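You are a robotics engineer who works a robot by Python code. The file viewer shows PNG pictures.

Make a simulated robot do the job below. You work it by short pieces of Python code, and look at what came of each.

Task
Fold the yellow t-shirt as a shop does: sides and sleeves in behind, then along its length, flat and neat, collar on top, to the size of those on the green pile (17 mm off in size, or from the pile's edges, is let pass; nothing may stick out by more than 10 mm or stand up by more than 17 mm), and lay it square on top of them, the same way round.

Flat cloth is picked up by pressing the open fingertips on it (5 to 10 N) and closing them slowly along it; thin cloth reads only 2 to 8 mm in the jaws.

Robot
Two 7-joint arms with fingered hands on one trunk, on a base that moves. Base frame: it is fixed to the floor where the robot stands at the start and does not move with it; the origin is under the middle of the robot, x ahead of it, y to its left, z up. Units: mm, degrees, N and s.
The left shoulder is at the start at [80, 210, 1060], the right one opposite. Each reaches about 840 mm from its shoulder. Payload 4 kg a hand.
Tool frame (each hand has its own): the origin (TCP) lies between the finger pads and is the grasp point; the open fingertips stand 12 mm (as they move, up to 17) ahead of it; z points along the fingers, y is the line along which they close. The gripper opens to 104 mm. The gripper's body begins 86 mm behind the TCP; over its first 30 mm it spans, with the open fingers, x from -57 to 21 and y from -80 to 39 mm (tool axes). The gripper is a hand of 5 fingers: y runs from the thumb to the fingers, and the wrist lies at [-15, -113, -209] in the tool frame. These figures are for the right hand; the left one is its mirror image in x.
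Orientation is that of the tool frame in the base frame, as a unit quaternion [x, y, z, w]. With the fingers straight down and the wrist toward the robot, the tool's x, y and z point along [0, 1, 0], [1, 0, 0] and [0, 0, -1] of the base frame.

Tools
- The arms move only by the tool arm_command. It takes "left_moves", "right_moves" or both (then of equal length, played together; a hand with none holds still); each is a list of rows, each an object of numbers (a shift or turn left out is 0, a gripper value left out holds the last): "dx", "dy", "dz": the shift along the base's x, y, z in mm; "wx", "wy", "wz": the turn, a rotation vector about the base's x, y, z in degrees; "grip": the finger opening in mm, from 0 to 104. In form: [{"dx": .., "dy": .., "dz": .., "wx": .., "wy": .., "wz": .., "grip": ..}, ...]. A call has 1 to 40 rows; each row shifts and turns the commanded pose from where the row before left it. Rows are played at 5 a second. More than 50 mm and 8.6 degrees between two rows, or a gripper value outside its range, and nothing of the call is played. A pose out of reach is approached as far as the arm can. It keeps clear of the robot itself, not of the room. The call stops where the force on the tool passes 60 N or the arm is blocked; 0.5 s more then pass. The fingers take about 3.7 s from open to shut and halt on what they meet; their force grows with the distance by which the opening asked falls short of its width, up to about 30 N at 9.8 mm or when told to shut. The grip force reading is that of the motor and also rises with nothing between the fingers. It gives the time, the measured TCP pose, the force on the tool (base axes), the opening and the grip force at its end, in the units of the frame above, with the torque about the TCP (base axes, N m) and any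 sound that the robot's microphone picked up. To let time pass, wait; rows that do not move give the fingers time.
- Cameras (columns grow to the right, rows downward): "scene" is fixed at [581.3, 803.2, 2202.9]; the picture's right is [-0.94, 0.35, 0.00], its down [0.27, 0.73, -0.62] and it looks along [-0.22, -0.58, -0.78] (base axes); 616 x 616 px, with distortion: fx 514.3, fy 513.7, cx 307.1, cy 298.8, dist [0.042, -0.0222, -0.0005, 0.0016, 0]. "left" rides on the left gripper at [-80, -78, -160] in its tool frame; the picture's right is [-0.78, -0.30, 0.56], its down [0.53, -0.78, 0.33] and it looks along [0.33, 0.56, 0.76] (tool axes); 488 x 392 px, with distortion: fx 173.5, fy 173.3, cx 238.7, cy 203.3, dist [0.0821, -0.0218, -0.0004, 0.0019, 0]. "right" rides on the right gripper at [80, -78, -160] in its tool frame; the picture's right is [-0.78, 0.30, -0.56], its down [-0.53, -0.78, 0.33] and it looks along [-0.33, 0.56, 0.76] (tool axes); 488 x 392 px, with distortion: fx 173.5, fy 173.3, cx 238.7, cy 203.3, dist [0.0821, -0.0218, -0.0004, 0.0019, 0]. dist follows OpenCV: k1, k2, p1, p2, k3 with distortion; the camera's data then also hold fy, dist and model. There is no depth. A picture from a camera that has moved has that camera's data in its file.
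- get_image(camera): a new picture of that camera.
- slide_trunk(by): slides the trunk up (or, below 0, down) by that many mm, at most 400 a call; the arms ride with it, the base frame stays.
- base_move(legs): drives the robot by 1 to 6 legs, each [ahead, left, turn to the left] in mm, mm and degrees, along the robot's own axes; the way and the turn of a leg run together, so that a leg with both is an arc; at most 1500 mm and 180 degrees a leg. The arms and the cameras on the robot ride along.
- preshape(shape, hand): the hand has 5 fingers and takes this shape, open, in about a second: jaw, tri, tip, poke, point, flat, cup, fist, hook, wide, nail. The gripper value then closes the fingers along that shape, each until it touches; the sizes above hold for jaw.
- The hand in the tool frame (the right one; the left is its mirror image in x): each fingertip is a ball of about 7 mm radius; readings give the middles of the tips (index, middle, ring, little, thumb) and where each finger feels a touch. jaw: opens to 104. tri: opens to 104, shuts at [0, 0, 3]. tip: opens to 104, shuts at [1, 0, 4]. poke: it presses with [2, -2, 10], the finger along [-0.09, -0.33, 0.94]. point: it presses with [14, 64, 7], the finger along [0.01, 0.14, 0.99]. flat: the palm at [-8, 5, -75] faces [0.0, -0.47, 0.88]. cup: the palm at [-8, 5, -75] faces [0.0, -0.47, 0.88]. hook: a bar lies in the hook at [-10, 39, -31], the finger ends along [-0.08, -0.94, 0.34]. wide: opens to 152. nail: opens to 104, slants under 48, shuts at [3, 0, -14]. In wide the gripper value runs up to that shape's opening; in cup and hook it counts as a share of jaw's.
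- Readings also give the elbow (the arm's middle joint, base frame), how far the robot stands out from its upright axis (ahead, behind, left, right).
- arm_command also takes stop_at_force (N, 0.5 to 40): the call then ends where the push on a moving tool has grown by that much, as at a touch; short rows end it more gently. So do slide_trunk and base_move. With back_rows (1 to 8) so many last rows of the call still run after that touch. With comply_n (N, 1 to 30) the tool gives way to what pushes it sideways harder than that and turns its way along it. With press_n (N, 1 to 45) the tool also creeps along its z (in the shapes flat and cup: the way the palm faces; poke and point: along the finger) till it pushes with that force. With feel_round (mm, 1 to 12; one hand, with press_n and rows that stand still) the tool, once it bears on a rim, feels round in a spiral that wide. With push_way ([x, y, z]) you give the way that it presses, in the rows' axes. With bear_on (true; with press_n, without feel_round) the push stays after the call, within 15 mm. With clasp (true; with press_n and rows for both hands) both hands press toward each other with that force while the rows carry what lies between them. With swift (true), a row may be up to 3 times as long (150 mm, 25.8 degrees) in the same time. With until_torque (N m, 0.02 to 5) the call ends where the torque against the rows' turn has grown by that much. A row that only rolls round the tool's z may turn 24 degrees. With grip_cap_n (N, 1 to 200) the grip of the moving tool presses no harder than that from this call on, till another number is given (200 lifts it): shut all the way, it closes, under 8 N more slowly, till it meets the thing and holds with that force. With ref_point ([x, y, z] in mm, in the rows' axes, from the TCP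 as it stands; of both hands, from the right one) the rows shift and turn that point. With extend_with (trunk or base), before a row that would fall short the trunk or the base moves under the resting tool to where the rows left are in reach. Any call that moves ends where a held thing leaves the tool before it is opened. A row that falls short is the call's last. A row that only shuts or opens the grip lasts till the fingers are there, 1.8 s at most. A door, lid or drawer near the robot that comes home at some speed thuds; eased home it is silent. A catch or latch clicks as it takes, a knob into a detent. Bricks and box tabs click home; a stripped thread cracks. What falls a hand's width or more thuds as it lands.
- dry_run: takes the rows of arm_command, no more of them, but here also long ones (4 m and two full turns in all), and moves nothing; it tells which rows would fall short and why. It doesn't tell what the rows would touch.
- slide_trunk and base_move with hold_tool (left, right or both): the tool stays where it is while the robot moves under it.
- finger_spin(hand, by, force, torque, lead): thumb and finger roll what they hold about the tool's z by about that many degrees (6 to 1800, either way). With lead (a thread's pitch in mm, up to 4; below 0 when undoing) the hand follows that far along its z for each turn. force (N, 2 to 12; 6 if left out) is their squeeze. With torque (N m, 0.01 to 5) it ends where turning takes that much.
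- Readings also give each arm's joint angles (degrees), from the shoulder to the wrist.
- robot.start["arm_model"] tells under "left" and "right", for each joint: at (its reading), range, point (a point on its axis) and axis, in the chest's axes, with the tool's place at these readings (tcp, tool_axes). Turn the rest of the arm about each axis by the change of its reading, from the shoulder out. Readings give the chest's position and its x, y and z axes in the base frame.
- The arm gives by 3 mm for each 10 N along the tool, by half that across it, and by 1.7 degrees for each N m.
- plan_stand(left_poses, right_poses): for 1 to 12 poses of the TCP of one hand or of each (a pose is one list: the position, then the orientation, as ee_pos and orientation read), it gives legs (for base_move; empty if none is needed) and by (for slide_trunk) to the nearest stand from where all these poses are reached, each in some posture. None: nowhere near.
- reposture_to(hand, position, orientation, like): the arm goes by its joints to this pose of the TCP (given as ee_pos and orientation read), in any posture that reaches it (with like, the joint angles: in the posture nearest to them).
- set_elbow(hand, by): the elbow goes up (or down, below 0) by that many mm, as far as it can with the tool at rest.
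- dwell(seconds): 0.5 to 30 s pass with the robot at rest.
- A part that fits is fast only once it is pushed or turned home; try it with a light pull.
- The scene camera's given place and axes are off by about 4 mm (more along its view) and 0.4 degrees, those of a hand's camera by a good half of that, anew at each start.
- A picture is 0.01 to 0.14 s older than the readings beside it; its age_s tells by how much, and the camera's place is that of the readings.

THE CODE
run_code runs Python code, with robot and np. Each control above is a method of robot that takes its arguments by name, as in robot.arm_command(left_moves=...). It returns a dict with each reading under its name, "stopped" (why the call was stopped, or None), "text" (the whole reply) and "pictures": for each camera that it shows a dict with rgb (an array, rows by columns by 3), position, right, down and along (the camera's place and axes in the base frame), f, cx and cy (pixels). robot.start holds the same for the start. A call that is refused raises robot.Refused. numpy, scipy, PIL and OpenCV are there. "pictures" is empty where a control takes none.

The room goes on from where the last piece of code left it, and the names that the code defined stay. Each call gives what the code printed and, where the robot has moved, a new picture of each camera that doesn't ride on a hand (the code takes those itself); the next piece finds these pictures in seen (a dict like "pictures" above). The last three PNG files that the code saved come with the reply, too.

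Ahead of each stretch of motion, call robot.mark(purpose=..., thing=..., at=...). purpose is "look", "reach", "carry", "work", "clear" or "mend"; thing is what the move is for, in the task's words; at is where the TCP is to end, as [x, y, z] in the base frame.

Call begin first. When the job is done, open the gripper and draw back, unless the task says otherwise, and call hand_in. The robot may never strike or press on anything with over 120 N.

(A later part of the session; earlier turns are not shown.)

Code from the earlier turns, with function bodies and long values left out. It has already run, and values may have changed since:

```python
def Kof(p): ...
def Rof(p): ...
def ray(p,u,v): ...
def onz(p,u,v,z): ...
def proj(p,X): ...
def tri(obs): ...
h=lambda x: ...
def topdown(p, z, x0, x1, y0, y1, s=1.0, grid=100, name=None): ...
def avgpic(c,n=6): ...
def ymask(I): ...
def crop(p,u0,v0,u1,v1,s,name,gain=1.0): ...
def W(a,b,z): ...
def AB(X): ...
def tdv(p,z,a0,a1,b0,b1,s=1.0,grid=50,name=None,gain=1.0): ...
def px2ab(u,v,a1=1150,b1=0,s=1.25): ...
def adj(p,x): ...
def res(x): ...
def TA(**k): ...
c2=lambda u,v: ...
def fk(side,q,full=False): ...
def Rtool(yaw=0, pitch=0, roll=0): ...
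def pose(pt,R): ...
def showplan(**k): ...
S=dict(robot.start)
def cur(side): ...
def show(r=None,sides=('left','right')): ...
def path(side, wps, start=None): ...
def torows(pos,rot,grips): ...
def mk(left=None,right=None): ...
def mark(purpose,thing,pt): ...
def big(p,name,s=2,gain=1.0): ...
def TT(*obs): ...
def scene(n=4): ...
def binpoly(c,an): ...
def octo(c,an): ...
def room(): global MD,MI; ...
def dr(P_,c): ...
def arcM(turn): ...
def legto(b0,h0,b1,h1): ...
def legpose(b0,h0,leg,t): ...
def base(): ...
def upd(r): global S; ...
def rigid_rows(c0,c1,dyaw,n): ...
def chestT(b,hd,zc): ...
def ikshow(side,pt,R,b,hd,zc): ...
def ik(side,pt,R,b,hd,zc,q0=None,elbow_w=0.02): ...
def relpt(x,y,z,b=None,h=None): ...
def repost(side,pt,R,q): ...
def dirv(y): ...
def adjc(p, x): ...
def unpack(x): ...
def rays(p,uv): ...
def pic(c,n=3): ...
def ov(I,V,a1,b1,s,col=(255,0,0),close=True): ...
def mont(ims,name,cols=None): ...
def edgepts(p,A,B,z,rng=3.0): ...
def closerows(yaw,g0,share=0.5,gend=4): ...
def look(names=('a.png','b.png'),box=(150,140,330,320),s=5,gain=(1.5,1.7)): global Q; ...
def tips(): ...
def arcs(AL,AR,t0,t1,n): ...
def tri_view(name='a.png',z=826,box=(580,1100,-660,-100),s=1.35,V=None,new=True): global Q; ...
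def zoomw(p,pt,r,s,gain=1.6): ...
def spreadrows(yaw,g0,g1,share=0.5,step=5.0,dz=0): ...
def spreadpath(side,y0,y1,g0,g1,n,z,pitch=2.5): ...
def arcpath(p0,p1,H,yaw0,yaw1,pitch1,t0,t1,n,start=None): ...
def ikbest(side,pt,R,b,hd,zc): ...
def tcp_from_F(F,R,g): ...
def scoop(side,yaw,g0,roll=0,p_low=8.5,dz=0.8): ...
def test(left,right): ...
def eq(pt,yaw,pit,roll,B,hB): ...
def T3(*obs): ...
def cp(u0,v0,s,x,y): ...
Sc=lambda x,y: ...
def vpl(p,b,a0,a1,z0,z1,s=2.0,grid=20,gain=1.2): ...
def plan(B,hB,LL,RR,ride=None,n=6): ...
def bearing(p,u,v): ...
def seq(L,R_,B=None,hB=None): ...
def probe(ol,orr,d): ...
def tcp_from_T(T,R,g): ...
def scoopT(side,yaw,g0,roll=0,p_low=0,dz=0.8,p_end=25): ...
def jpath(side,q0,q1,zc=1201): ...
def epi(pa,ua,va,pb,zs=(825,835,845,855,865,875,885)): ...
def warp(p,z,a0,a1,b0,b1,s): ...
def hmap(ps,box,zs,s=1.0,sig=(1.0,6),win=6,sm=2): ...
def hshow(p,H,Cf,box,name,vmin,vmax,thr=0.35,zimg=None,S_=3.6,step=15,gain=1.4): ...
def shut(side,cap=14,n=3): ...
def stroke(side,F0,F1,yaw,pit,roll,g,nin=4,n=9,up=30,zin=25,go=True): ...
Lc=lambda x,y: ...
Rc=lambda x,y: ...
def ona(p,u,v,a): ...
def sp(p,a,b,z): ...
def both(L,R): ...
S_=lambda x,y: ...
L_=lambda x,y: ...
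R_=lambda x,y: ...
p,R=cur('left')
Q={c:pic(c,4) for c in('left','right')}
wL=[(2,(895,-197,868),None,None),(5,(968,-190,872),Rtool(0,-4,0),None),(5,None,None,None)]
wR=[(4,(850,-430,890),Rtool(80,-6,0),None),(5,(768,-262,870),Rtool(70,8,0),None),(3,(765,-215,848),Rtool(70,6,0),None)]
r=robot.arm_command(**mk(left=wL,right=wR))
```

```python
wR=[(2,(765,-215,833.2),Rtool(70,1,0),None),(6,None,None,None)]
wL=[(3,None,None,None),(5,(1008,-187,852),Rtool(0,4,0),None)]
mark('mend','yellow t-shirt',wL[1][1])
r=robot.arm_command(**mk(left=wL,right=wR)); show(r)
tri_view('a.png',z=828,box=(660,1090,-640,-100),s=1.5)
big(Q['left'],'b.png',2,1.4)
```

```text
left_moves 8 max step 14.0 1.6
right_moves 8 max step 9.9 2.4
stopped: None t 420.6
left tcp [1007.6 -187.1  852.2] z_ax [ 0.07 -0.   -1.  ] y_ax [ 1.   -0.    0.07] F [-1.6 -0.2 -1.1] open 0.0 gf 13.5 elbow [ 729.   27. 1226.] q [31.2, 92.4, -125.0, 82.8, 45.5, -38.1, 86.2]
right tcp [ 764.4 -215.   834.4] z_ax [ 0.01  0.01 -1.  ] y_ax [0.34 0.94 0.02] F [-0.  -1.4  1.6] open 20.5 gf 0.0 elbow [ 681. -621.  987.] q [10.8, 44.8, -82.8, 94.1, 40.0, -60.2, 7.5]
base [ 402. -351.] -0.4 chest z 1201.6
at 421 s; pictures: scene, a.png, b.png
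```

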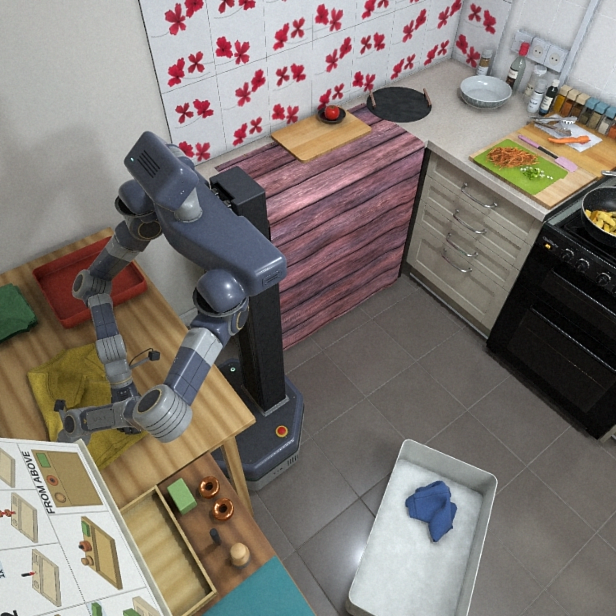

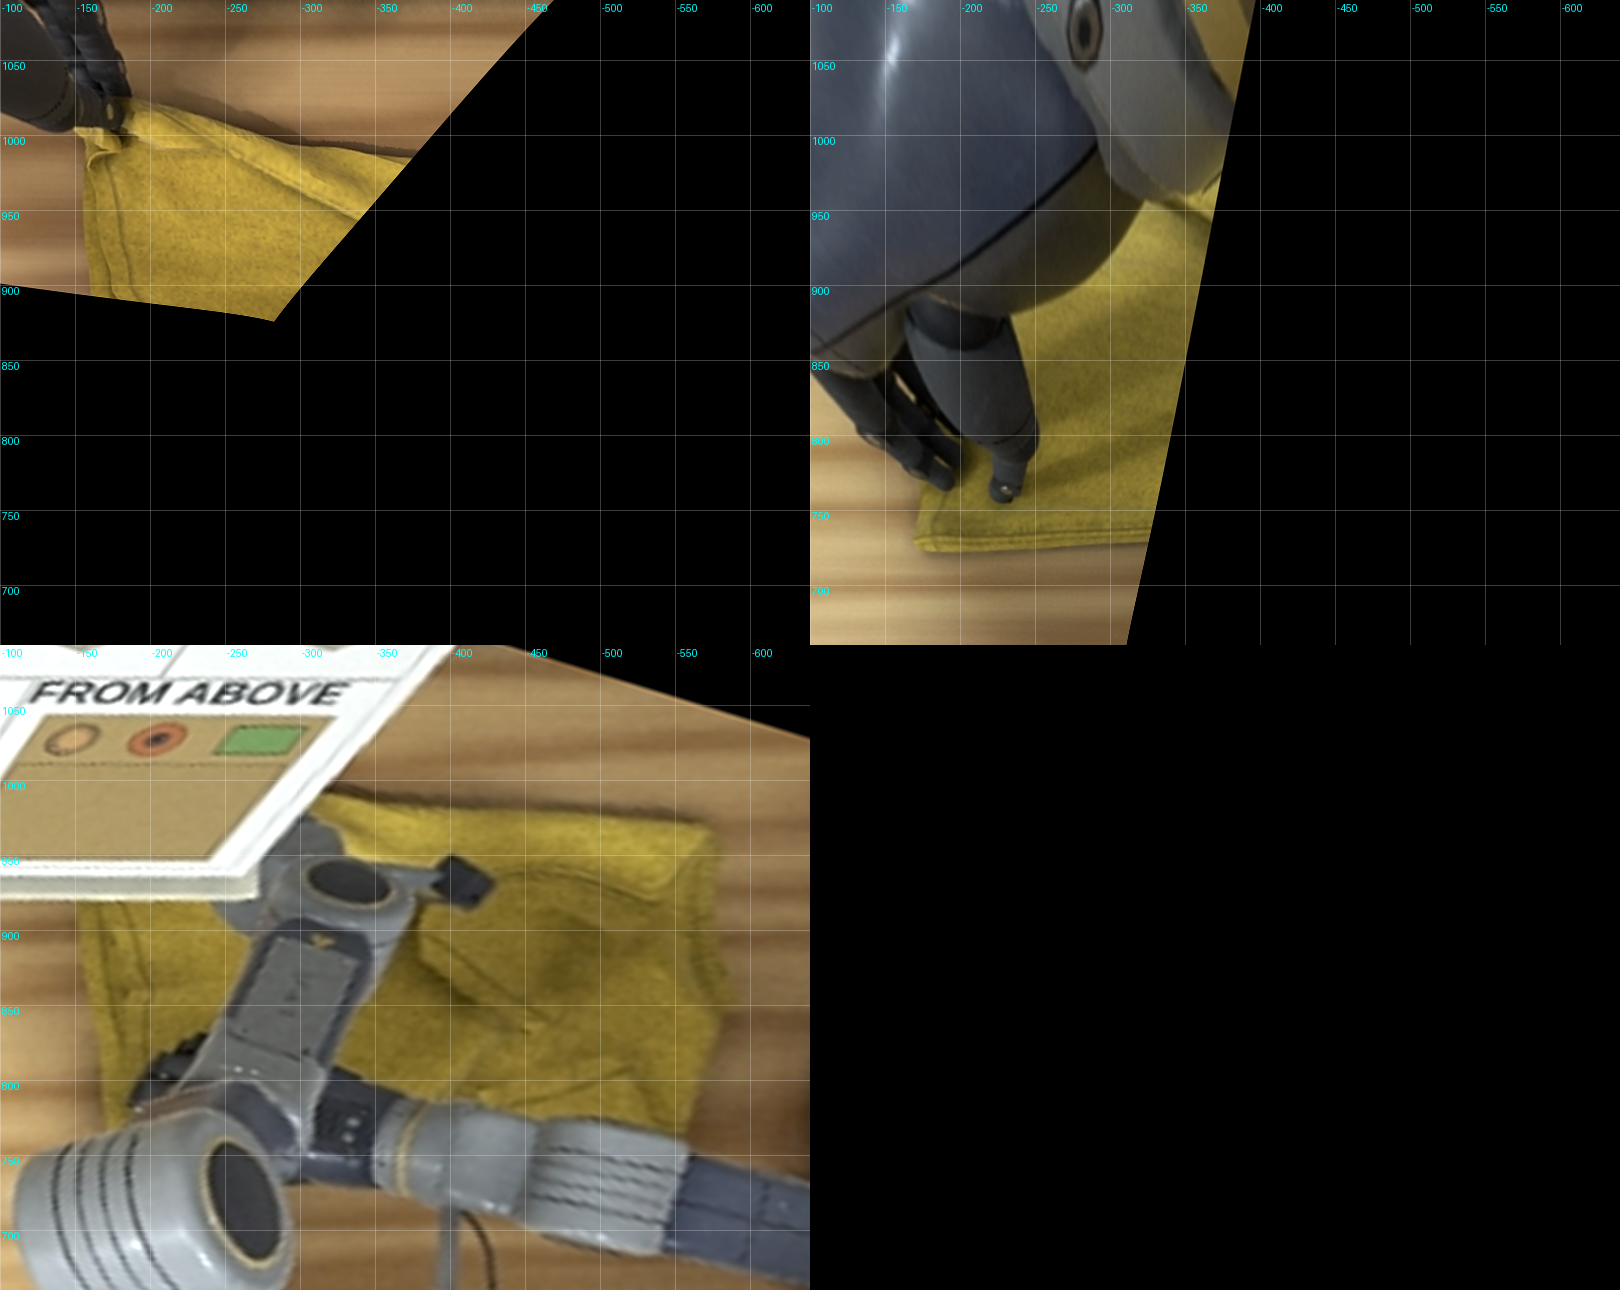

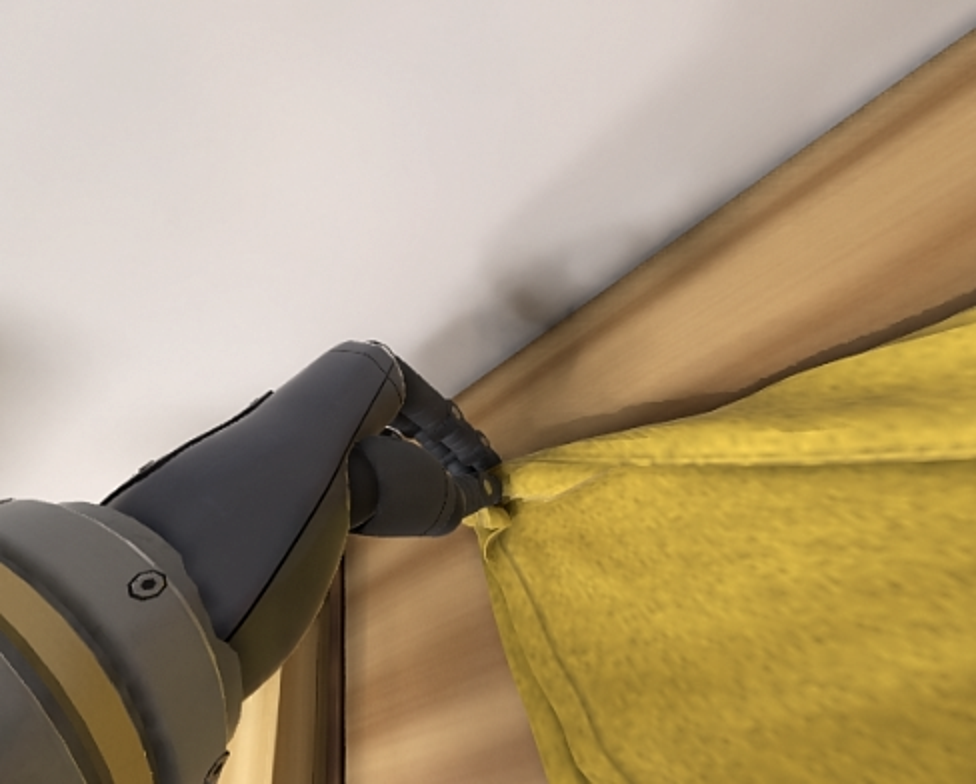

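```python
wL=[(3,(1025,-187,848),Rtool(0,10,0),None)]
r=robot.arm_command(**mk(left=wL)); show(r)
Q={c:pic(c,4) for c in('left','scene')}
crop(Q['left'],210,190,370,350,6,'a.png',1.4)
mont([tdv(Q['scene'],828,660,1040,-620,-130,2.0,gain=1.2)],'b.png',1)
```

```text
left_moves 3 max step 7.3 2.0
stopped: None t 421.9
left tcp [1025.4 -186.5  848.4] z_ax [ 0.17  0.   -0.98] y_ax [ 0.98 -0.    0.17] F [-1.1 -0.9 -0.8] open 0.0 gf 14.2 elbow [ 728.   31. 1202.] q [32.1, 87.9, -123.3, 81.6, 31.9, -39.6, 92.8]
right tcp [ 764.1 -215.   833.3] z_ax [ 0.01  0.02 -1.  ] y_ax [0.34 0.94 0.02] F [-0.3 -1.5  0.2] open 20.2 gf 6.8 elbow [ 680. -621.  987.] q [10.9, 44.7, -82.9, 94.0, 39.9, -60.1, 7.4]
base [ 402. -351.] -0.4 chest z 1201.6
at 422 s; pictures: scene, a.png, b.png
```

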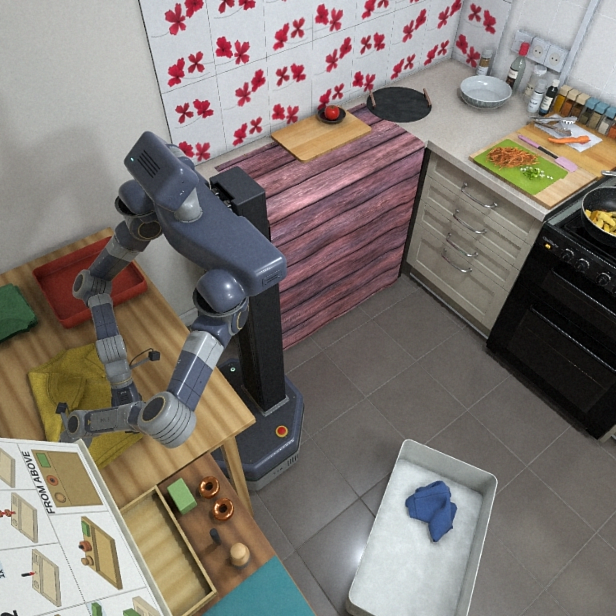

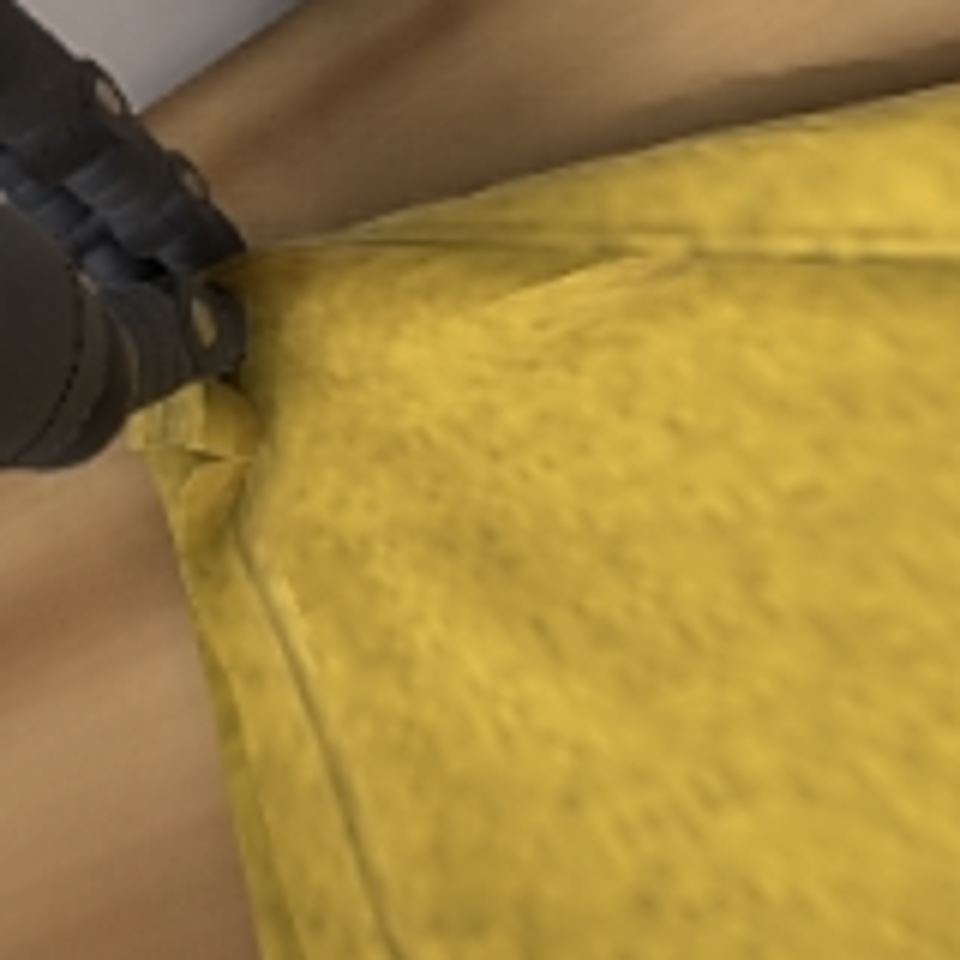

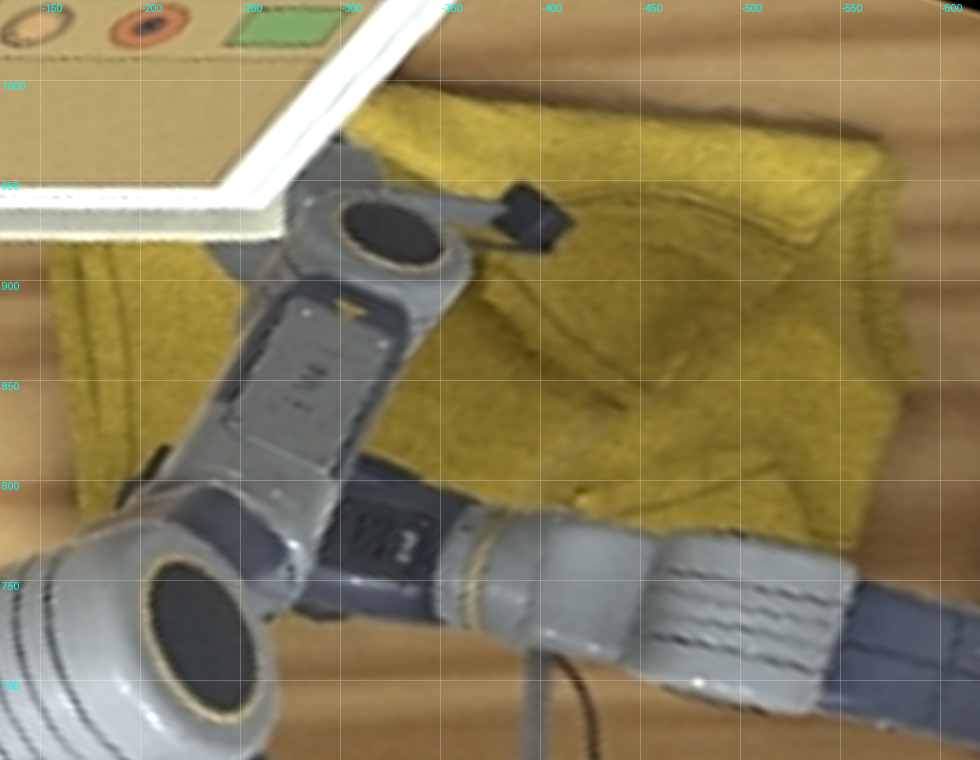

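```python
wL=[(2,None,None,None),(3,(990,-183,864),Rtool(0,2,0),None),(4,(940,-176,862),Rtool(0,-8,0),None),(2,(922,-173,850),Rtool(0,-12,0),None)]
wR=[(2,(765,-222,862),None,None),(9,(800,-500,895),Rtool(76,14,0),26)]
test(wL,wR)
mark('work','yellow t-shirt',wL[-1][1])
r=robot.arm_command(**mk(left=wL,right=wR)); show(r)
tri_view('a.png',z=830,box=(660,1090,-640,-100),s=1.5)
big(Q['left'],'b.png',2,1.4); big(Q['right'],'c.png',2,1.5)
```

```text
left_moves 11 max step 16.3 2.7
right_moves 11 max step 51.5 1.6
every row is in reach

left_moves 11 max step 16.3 2.7
right_moves 11 max step 51.5 1.6
Traceback (most recent call last):
  File "code204", line 5, in <module>
    r=robot.arm_command(**mk(left=wL,right=wR)); show(r)
Refused: row 11 steps farther than a row can; nothing moved
at 422 s; pictures: scene
```

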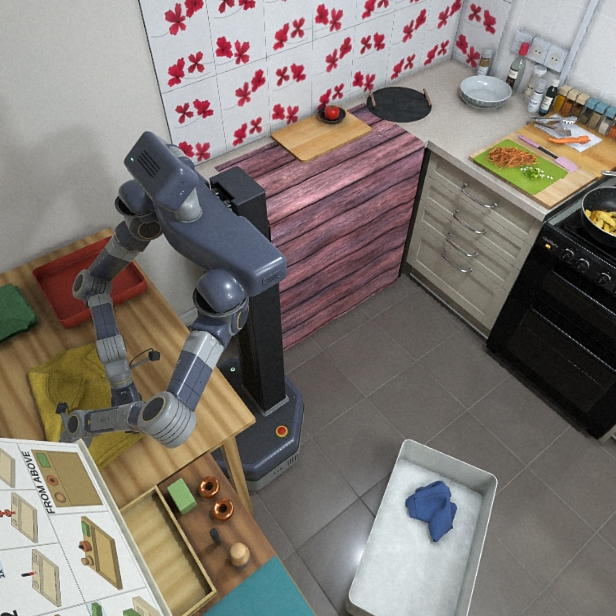

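```python
wL=[(2,None,None,None),(3,(990,-183,864),Rtool(0,2,0),None),(4,(940,-176,862),Rtool(0,-8,0),None),(3,(922,-173,850),Rtool(0,-12,0),None)]
wR=[(2,(765,-228,862),None,None),(7,(790,-450,892),Rtool(75,12,0),26),(3,(800,-500,895),Rtool(76,14,0),None)]
r=robot.arm_command(**mk(left=wL,right=wR)); show(r)
tri_view('a.png',z=830,box=(660,1090,-640,-100),s=1.5)
big(Q['left'],'b.png',2,1.4); big(Q['right'],'c.png',2,1.5)
```

```text
left_moves 12 max step 16.3 2.7
right_moves 12 max step 40.2 1.7
stopped: None t 425.1
left tcp [ 921.6 -173.6  849.8] z_ax [-0.21 -0.   -0.98] y_ax [ 0.98  0.01 -0.21] F [-0.4 -1.5 -1.9] open 0.0 gf 13.8 elbow [ 715.   39. 1260.] q [34.6, 98.9, -126.7, 91.1, 70.5, -41.3, 71.3]
right tcp [ 800.4 -500.9  894.5] z_ax [ 0.06  0.24 -0.97] y_ax [0.24 0.94 0.24] F [-0.6 -3.  -0.2] open 24.5 gf 0.2 elbow [ 509. -785. 1003.] q [77.1, 48.5, -88.2, 104.1, 91.5, -70.4, -57.5]
base [ 402. -351.] -0.4 chest z 1202.1
at 425 s; pictures: scene, a.png, b.png, c.png
```

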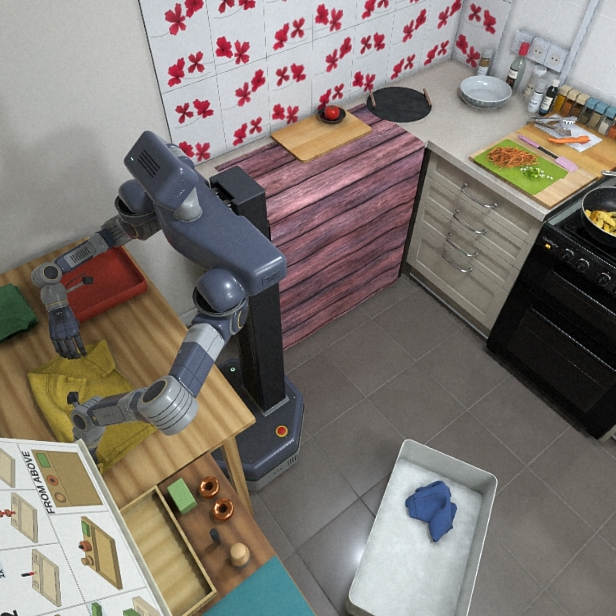

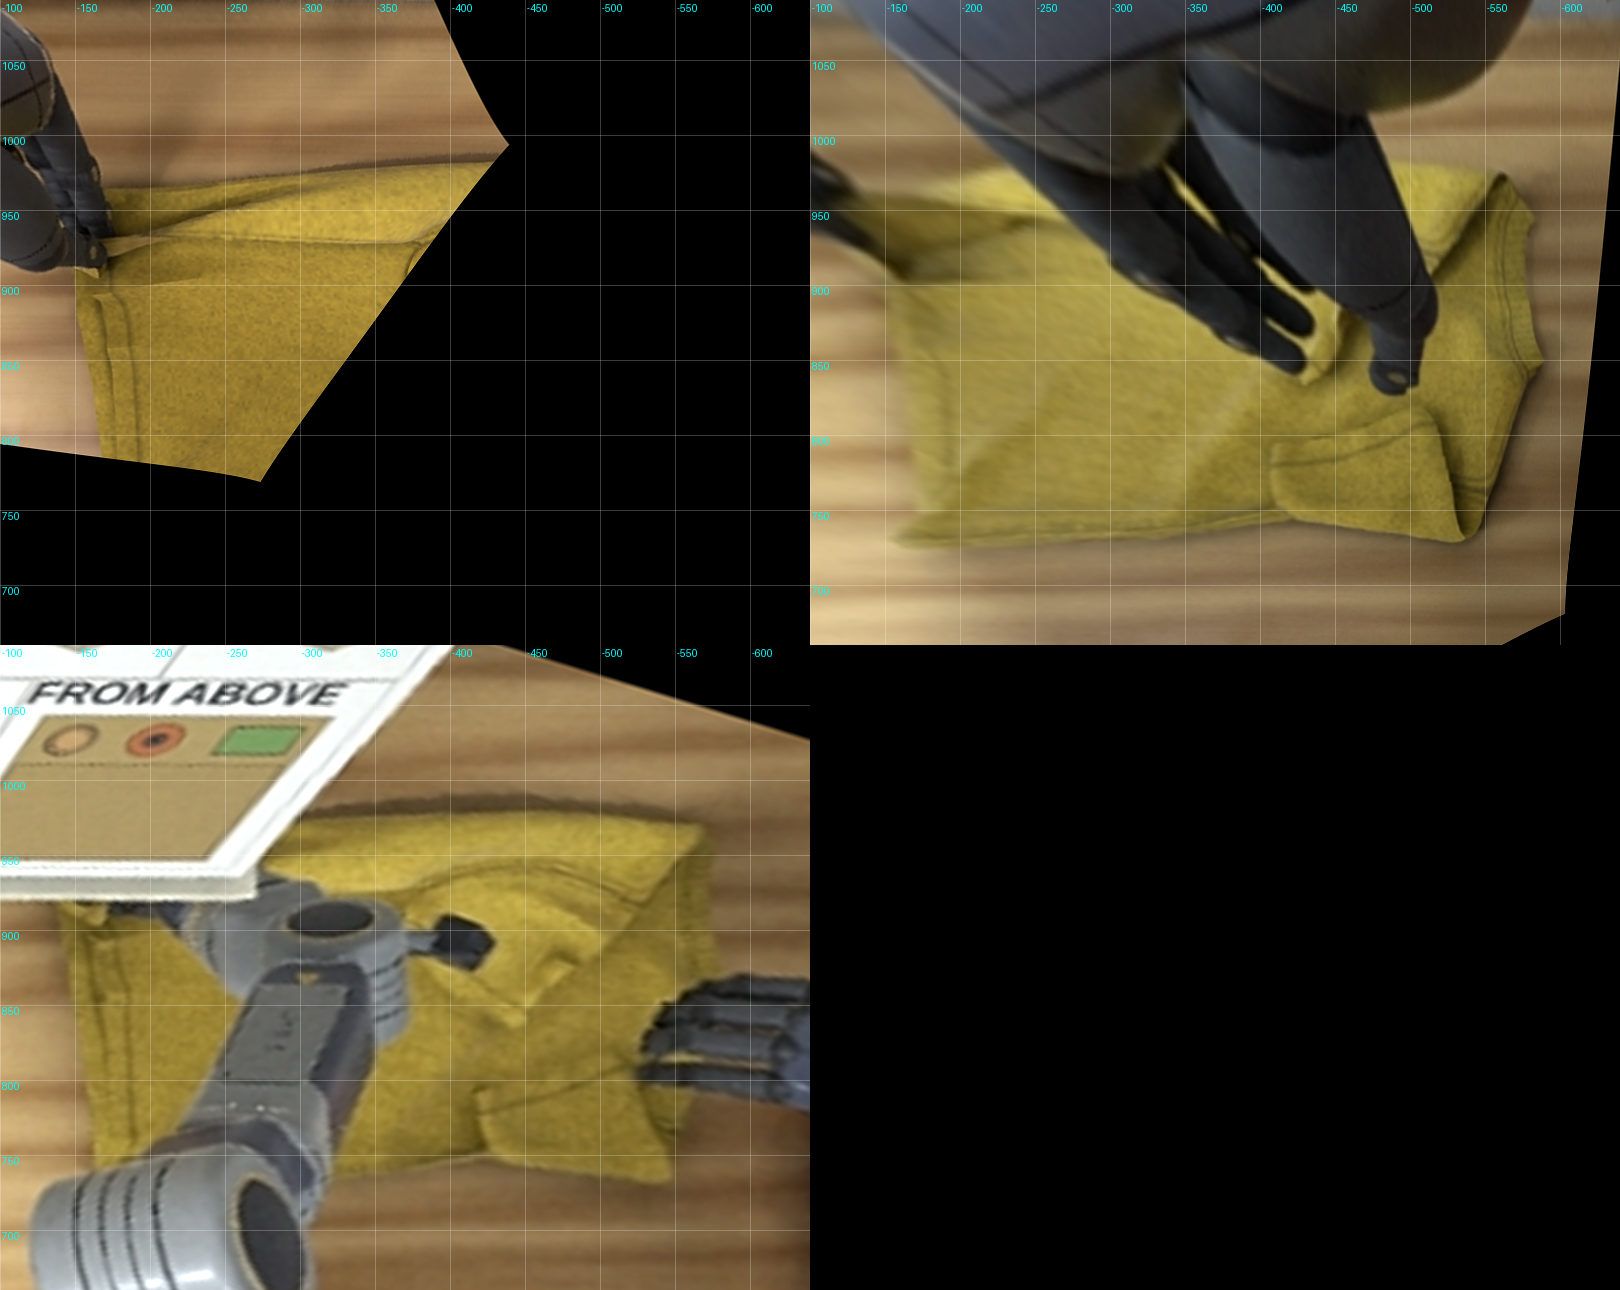

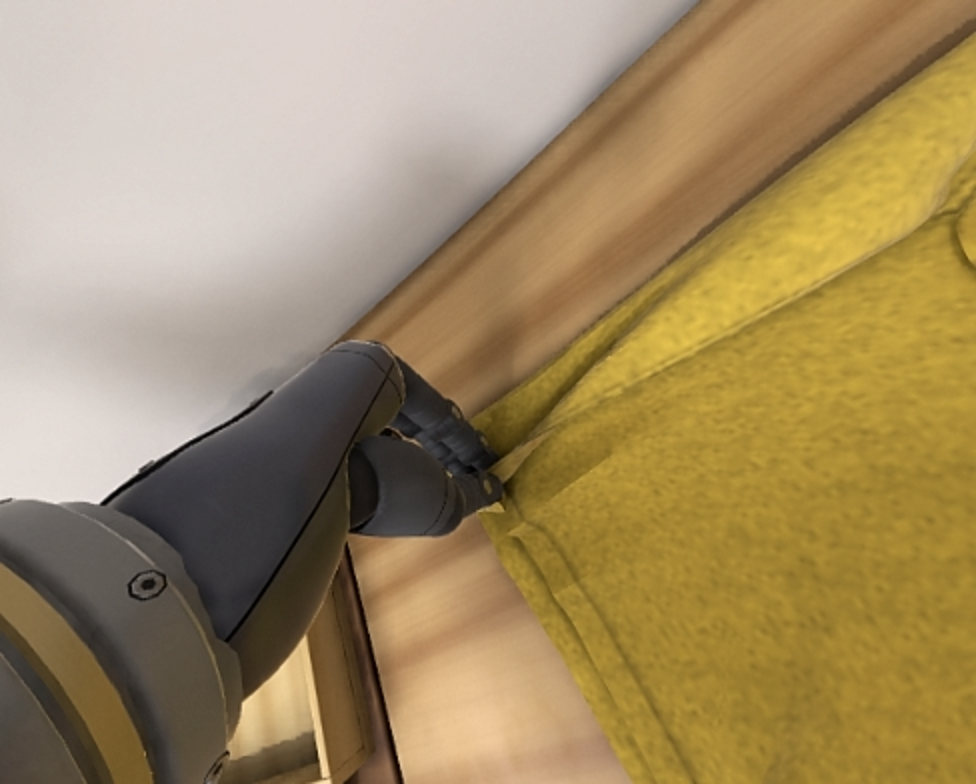

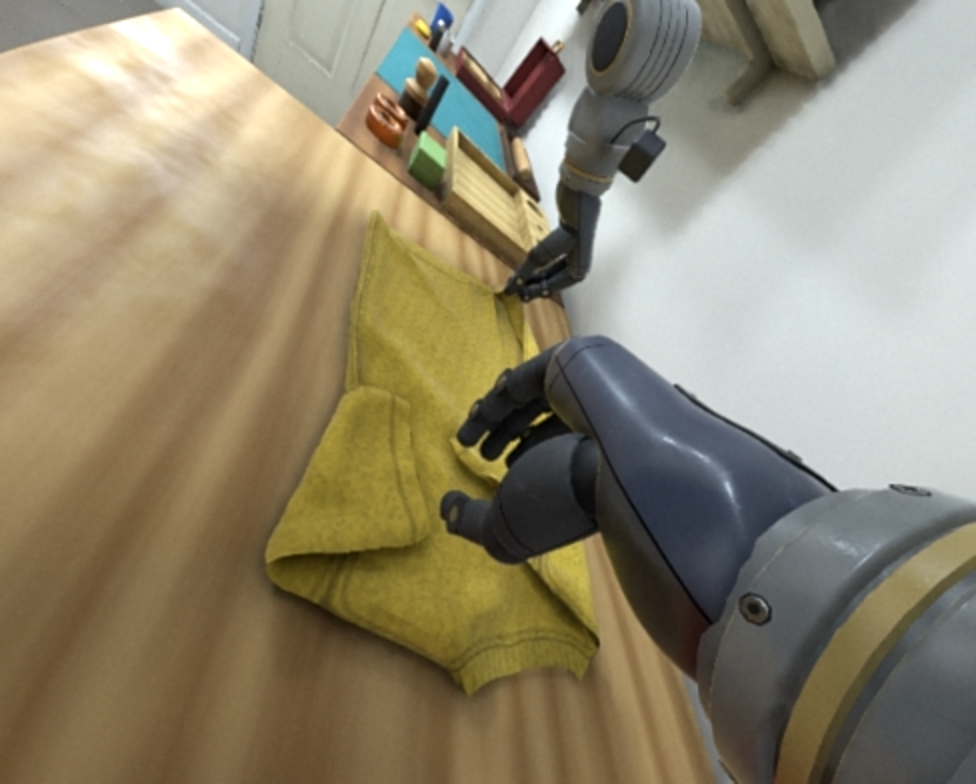

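```python
wR=[(5,(866,-468,880),Rtool(48,16,0),32)]
wL=[(5,(925,-183,843),None,None)]
mark('mend','yellow t-shirt',wR[-1][1])
r=robot.arm_command(**mk(left=wL,right=wR)); show(r)
Q={c:pic(c,5) for c in('left','right','scene')}
crop(Q['right'],150,160,300,310,6,'a.png',1.6)
box=(790,1010,-590,-350)
mont([tdv(Q['right'],840,*box,3.5,gain=1.6),tdv(Q['scene'],840,*box,3.5,gain=1.25)],'b.png',2)
```

```text
left_moves 5 max step 3.0 0.0
right_moves 5 max step 18.5 5.6
stopped: None t 426.7
left tcp [ 925.4 -183.6  843.1] z_ax [-0.21 -0.   -0.98] y_ax [ 0.98  0.01 -0.21] F [ 0.   1.4 -0.7] open 0.0 gf 14.2 elbow [ 722.   31. 1253.] q [32.7, 97.4, -126.7, 89.5, 69.7, -41.8, 72.4]
right tcp [ 866.5 -467.6  880.5] z_ax [ 0.18  0.21 -0.96] y_ax [0.64 0.72 0.28] F [ 0.3 -2.4 -0.3] open 31.3 gf 0.1 elbow [ 516. -752.  973.] q [73.0, 40.0, -90.9, 106.9, 61.1, -52.5, -24.5]
base [ 402. -351.] -0.4 chest z 1202.2
at 427 s; pictures: scene, a.png, b.png
```

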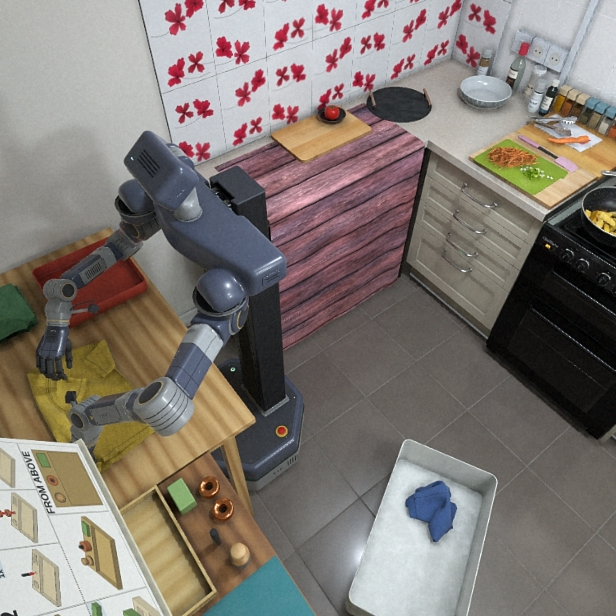

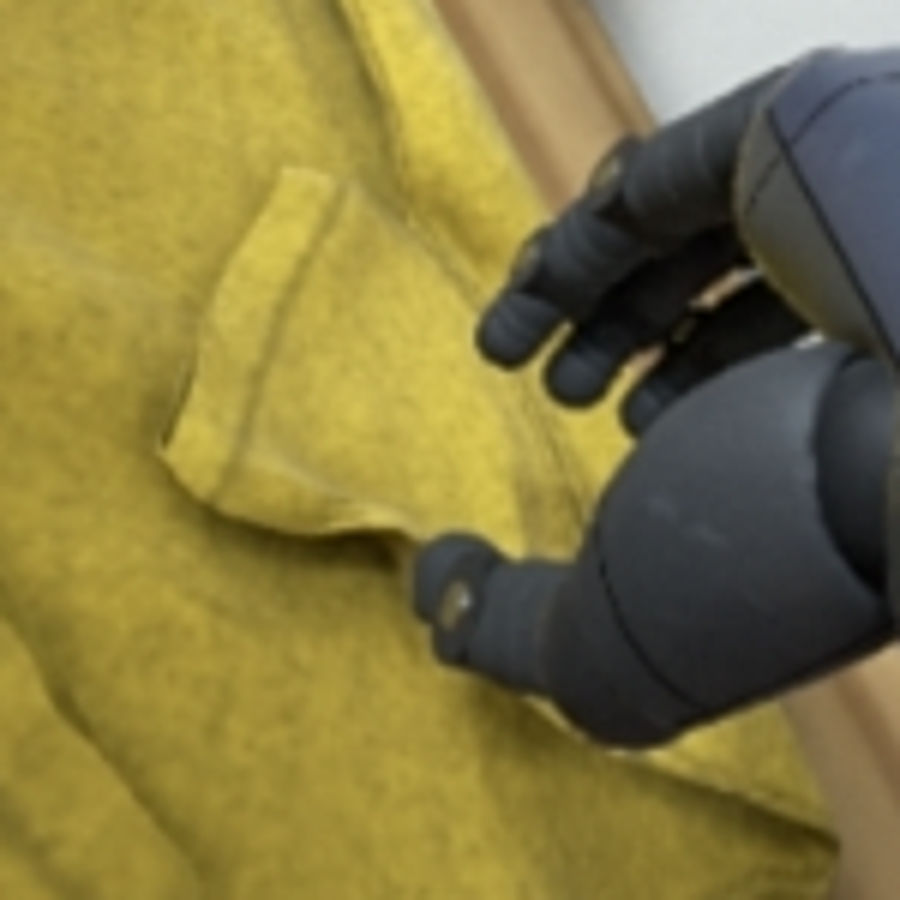

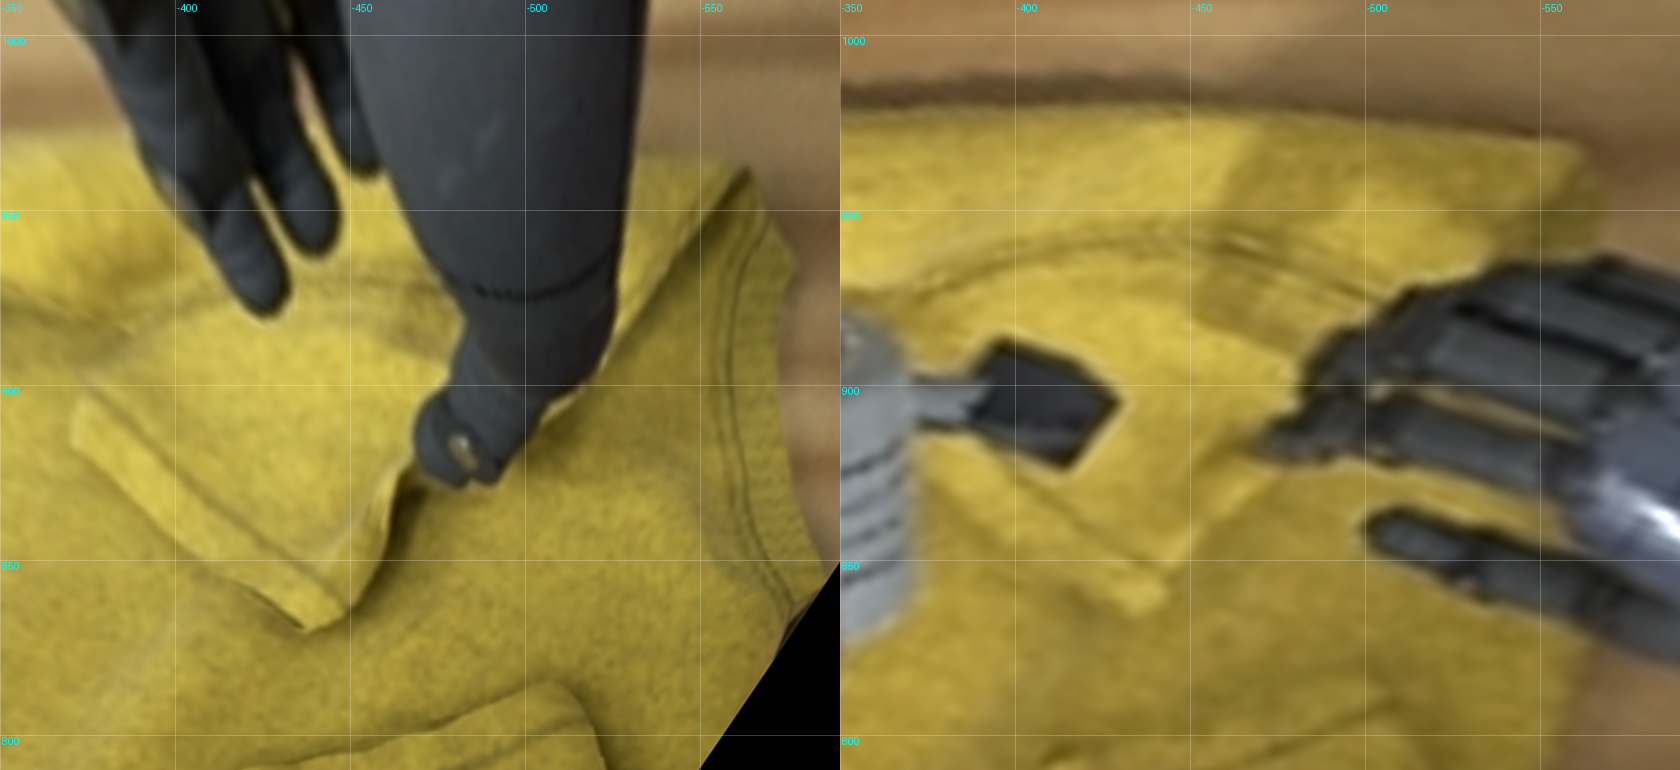

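```python
Rr=Rtool(62,20,0); n=dirv(62); E=np.array([869,-464,0.])
T0=E-13*n+[0,0,836]; T1=E+1*n+[0,0,836]
wR=[(2,tcp_from_T(T0+[0,0,10],Rr,31),Rr,None),(1,tcp_from_T(T0,Rr,31),Rr,None),(2,tcp_from_T(T1,Rr,26),Rr,24),(1,tcp_from_T(T1+n+[0,0,1],Rr,14),Rr,0),(1,tcp_from_T(T1+2*n+[0,0,2],Rr,5),Rr,None),(4,None,None,None)]
mark('mend','yellow t-shirt',wR[-2][1])
r=robot.arm_command(**mk(right=wR),grip_cap_n=14); show(r,('right',))
if S['right_finger_force']<8: shut('right')
Q={c:pic(c,3) for c in('right',)}
crop(Q['right'],150,160,300,310,6,'a.png',1.6)
```

```text
right_moves 11 max step 15.6 7.2
stopped: None t 429.4
right tcp [ 873.7 -454.2  843. ] z_ax [ 0.16  0.3  -0.94] y_ax [0.45 0.83 0.34] F [ 0.1 -2.9 -0.2] open 0.0 gf 13.9 elbow [ 532. -750.  974.] q [68.2, 40.5, -90.0, 93.3, 82.4, -50.6, -52.8]
base [ 402. -351.] -0.4 chest z 1202.0
at 429 s; pictures: scene, a.png
```

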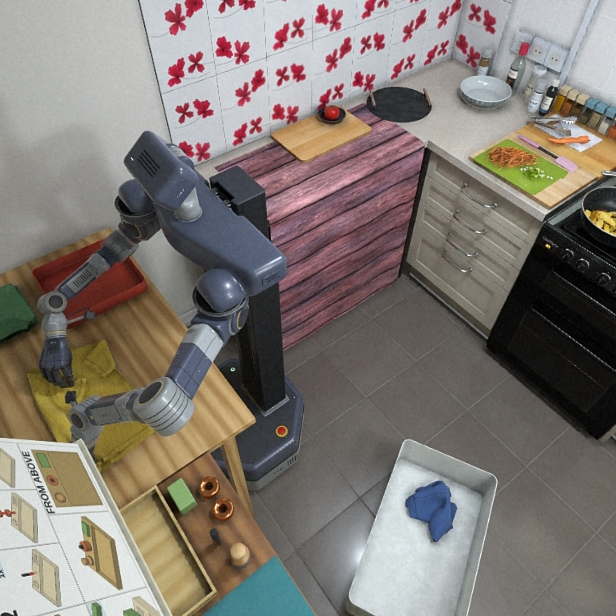

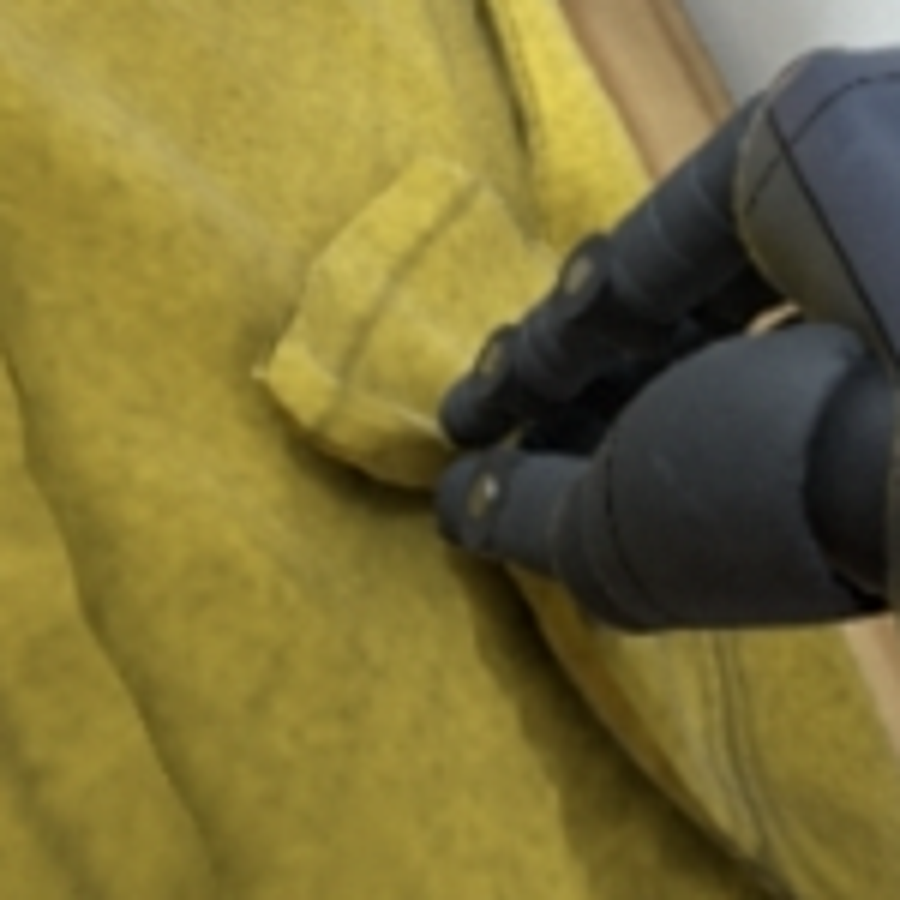

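```python
wR=[(2,(870,-463,856),Rtool(66,18,8),None),(4,(856,-491,852),Rtool(74,16,10),None)]
wL=[(6,(925,-188,842),None,None)]
mark('work','yellow t-shirt',wR[-1][1])
r=robot.arm_command(**mk(left=wL,right=wR)); show(r)
tri_view('a.png',z=832,box=(660,1090,-640,-100),s=1.5)
big(Q['left'],'b.png',2,1.4); big(Q['right'],'c.png',2,1.5)
```

```text
left_moves 6 max step 0.9 0.0
right_moves 6 max step 9.7 4.6
stopped: None t 431.9
left tcp [ 924.6 -187.8  842.4] z_ax [-0.21 -0.   -0.98] y_ax [ 0.98  0.01 -0.21] F [ 0.8  0.6 -1.3] open 0.0 gf 13.6 elbow [ 724.   30. 1252.] q [32.2, 97.2, -126.5, 89.7, 69.2, -42.2, 73.2]
right tcp [ 856.7 -490.   851. ] z_ax [-0.08  0.31 -0.95] y_ax [0.31 0.91 0.28] F [ 0.9 -2.7  0. ] open 0.0 gf 14.4 elbow [ 567. -765. 1000.] q [61.2, 48.2, -82.1, 81.9, 98.5, -69.5, -61.7]
base [ 402. -351.] -0.4 chest z 1202.0
at 432 s; pictures: scene, a.png, b.png, c.png
```

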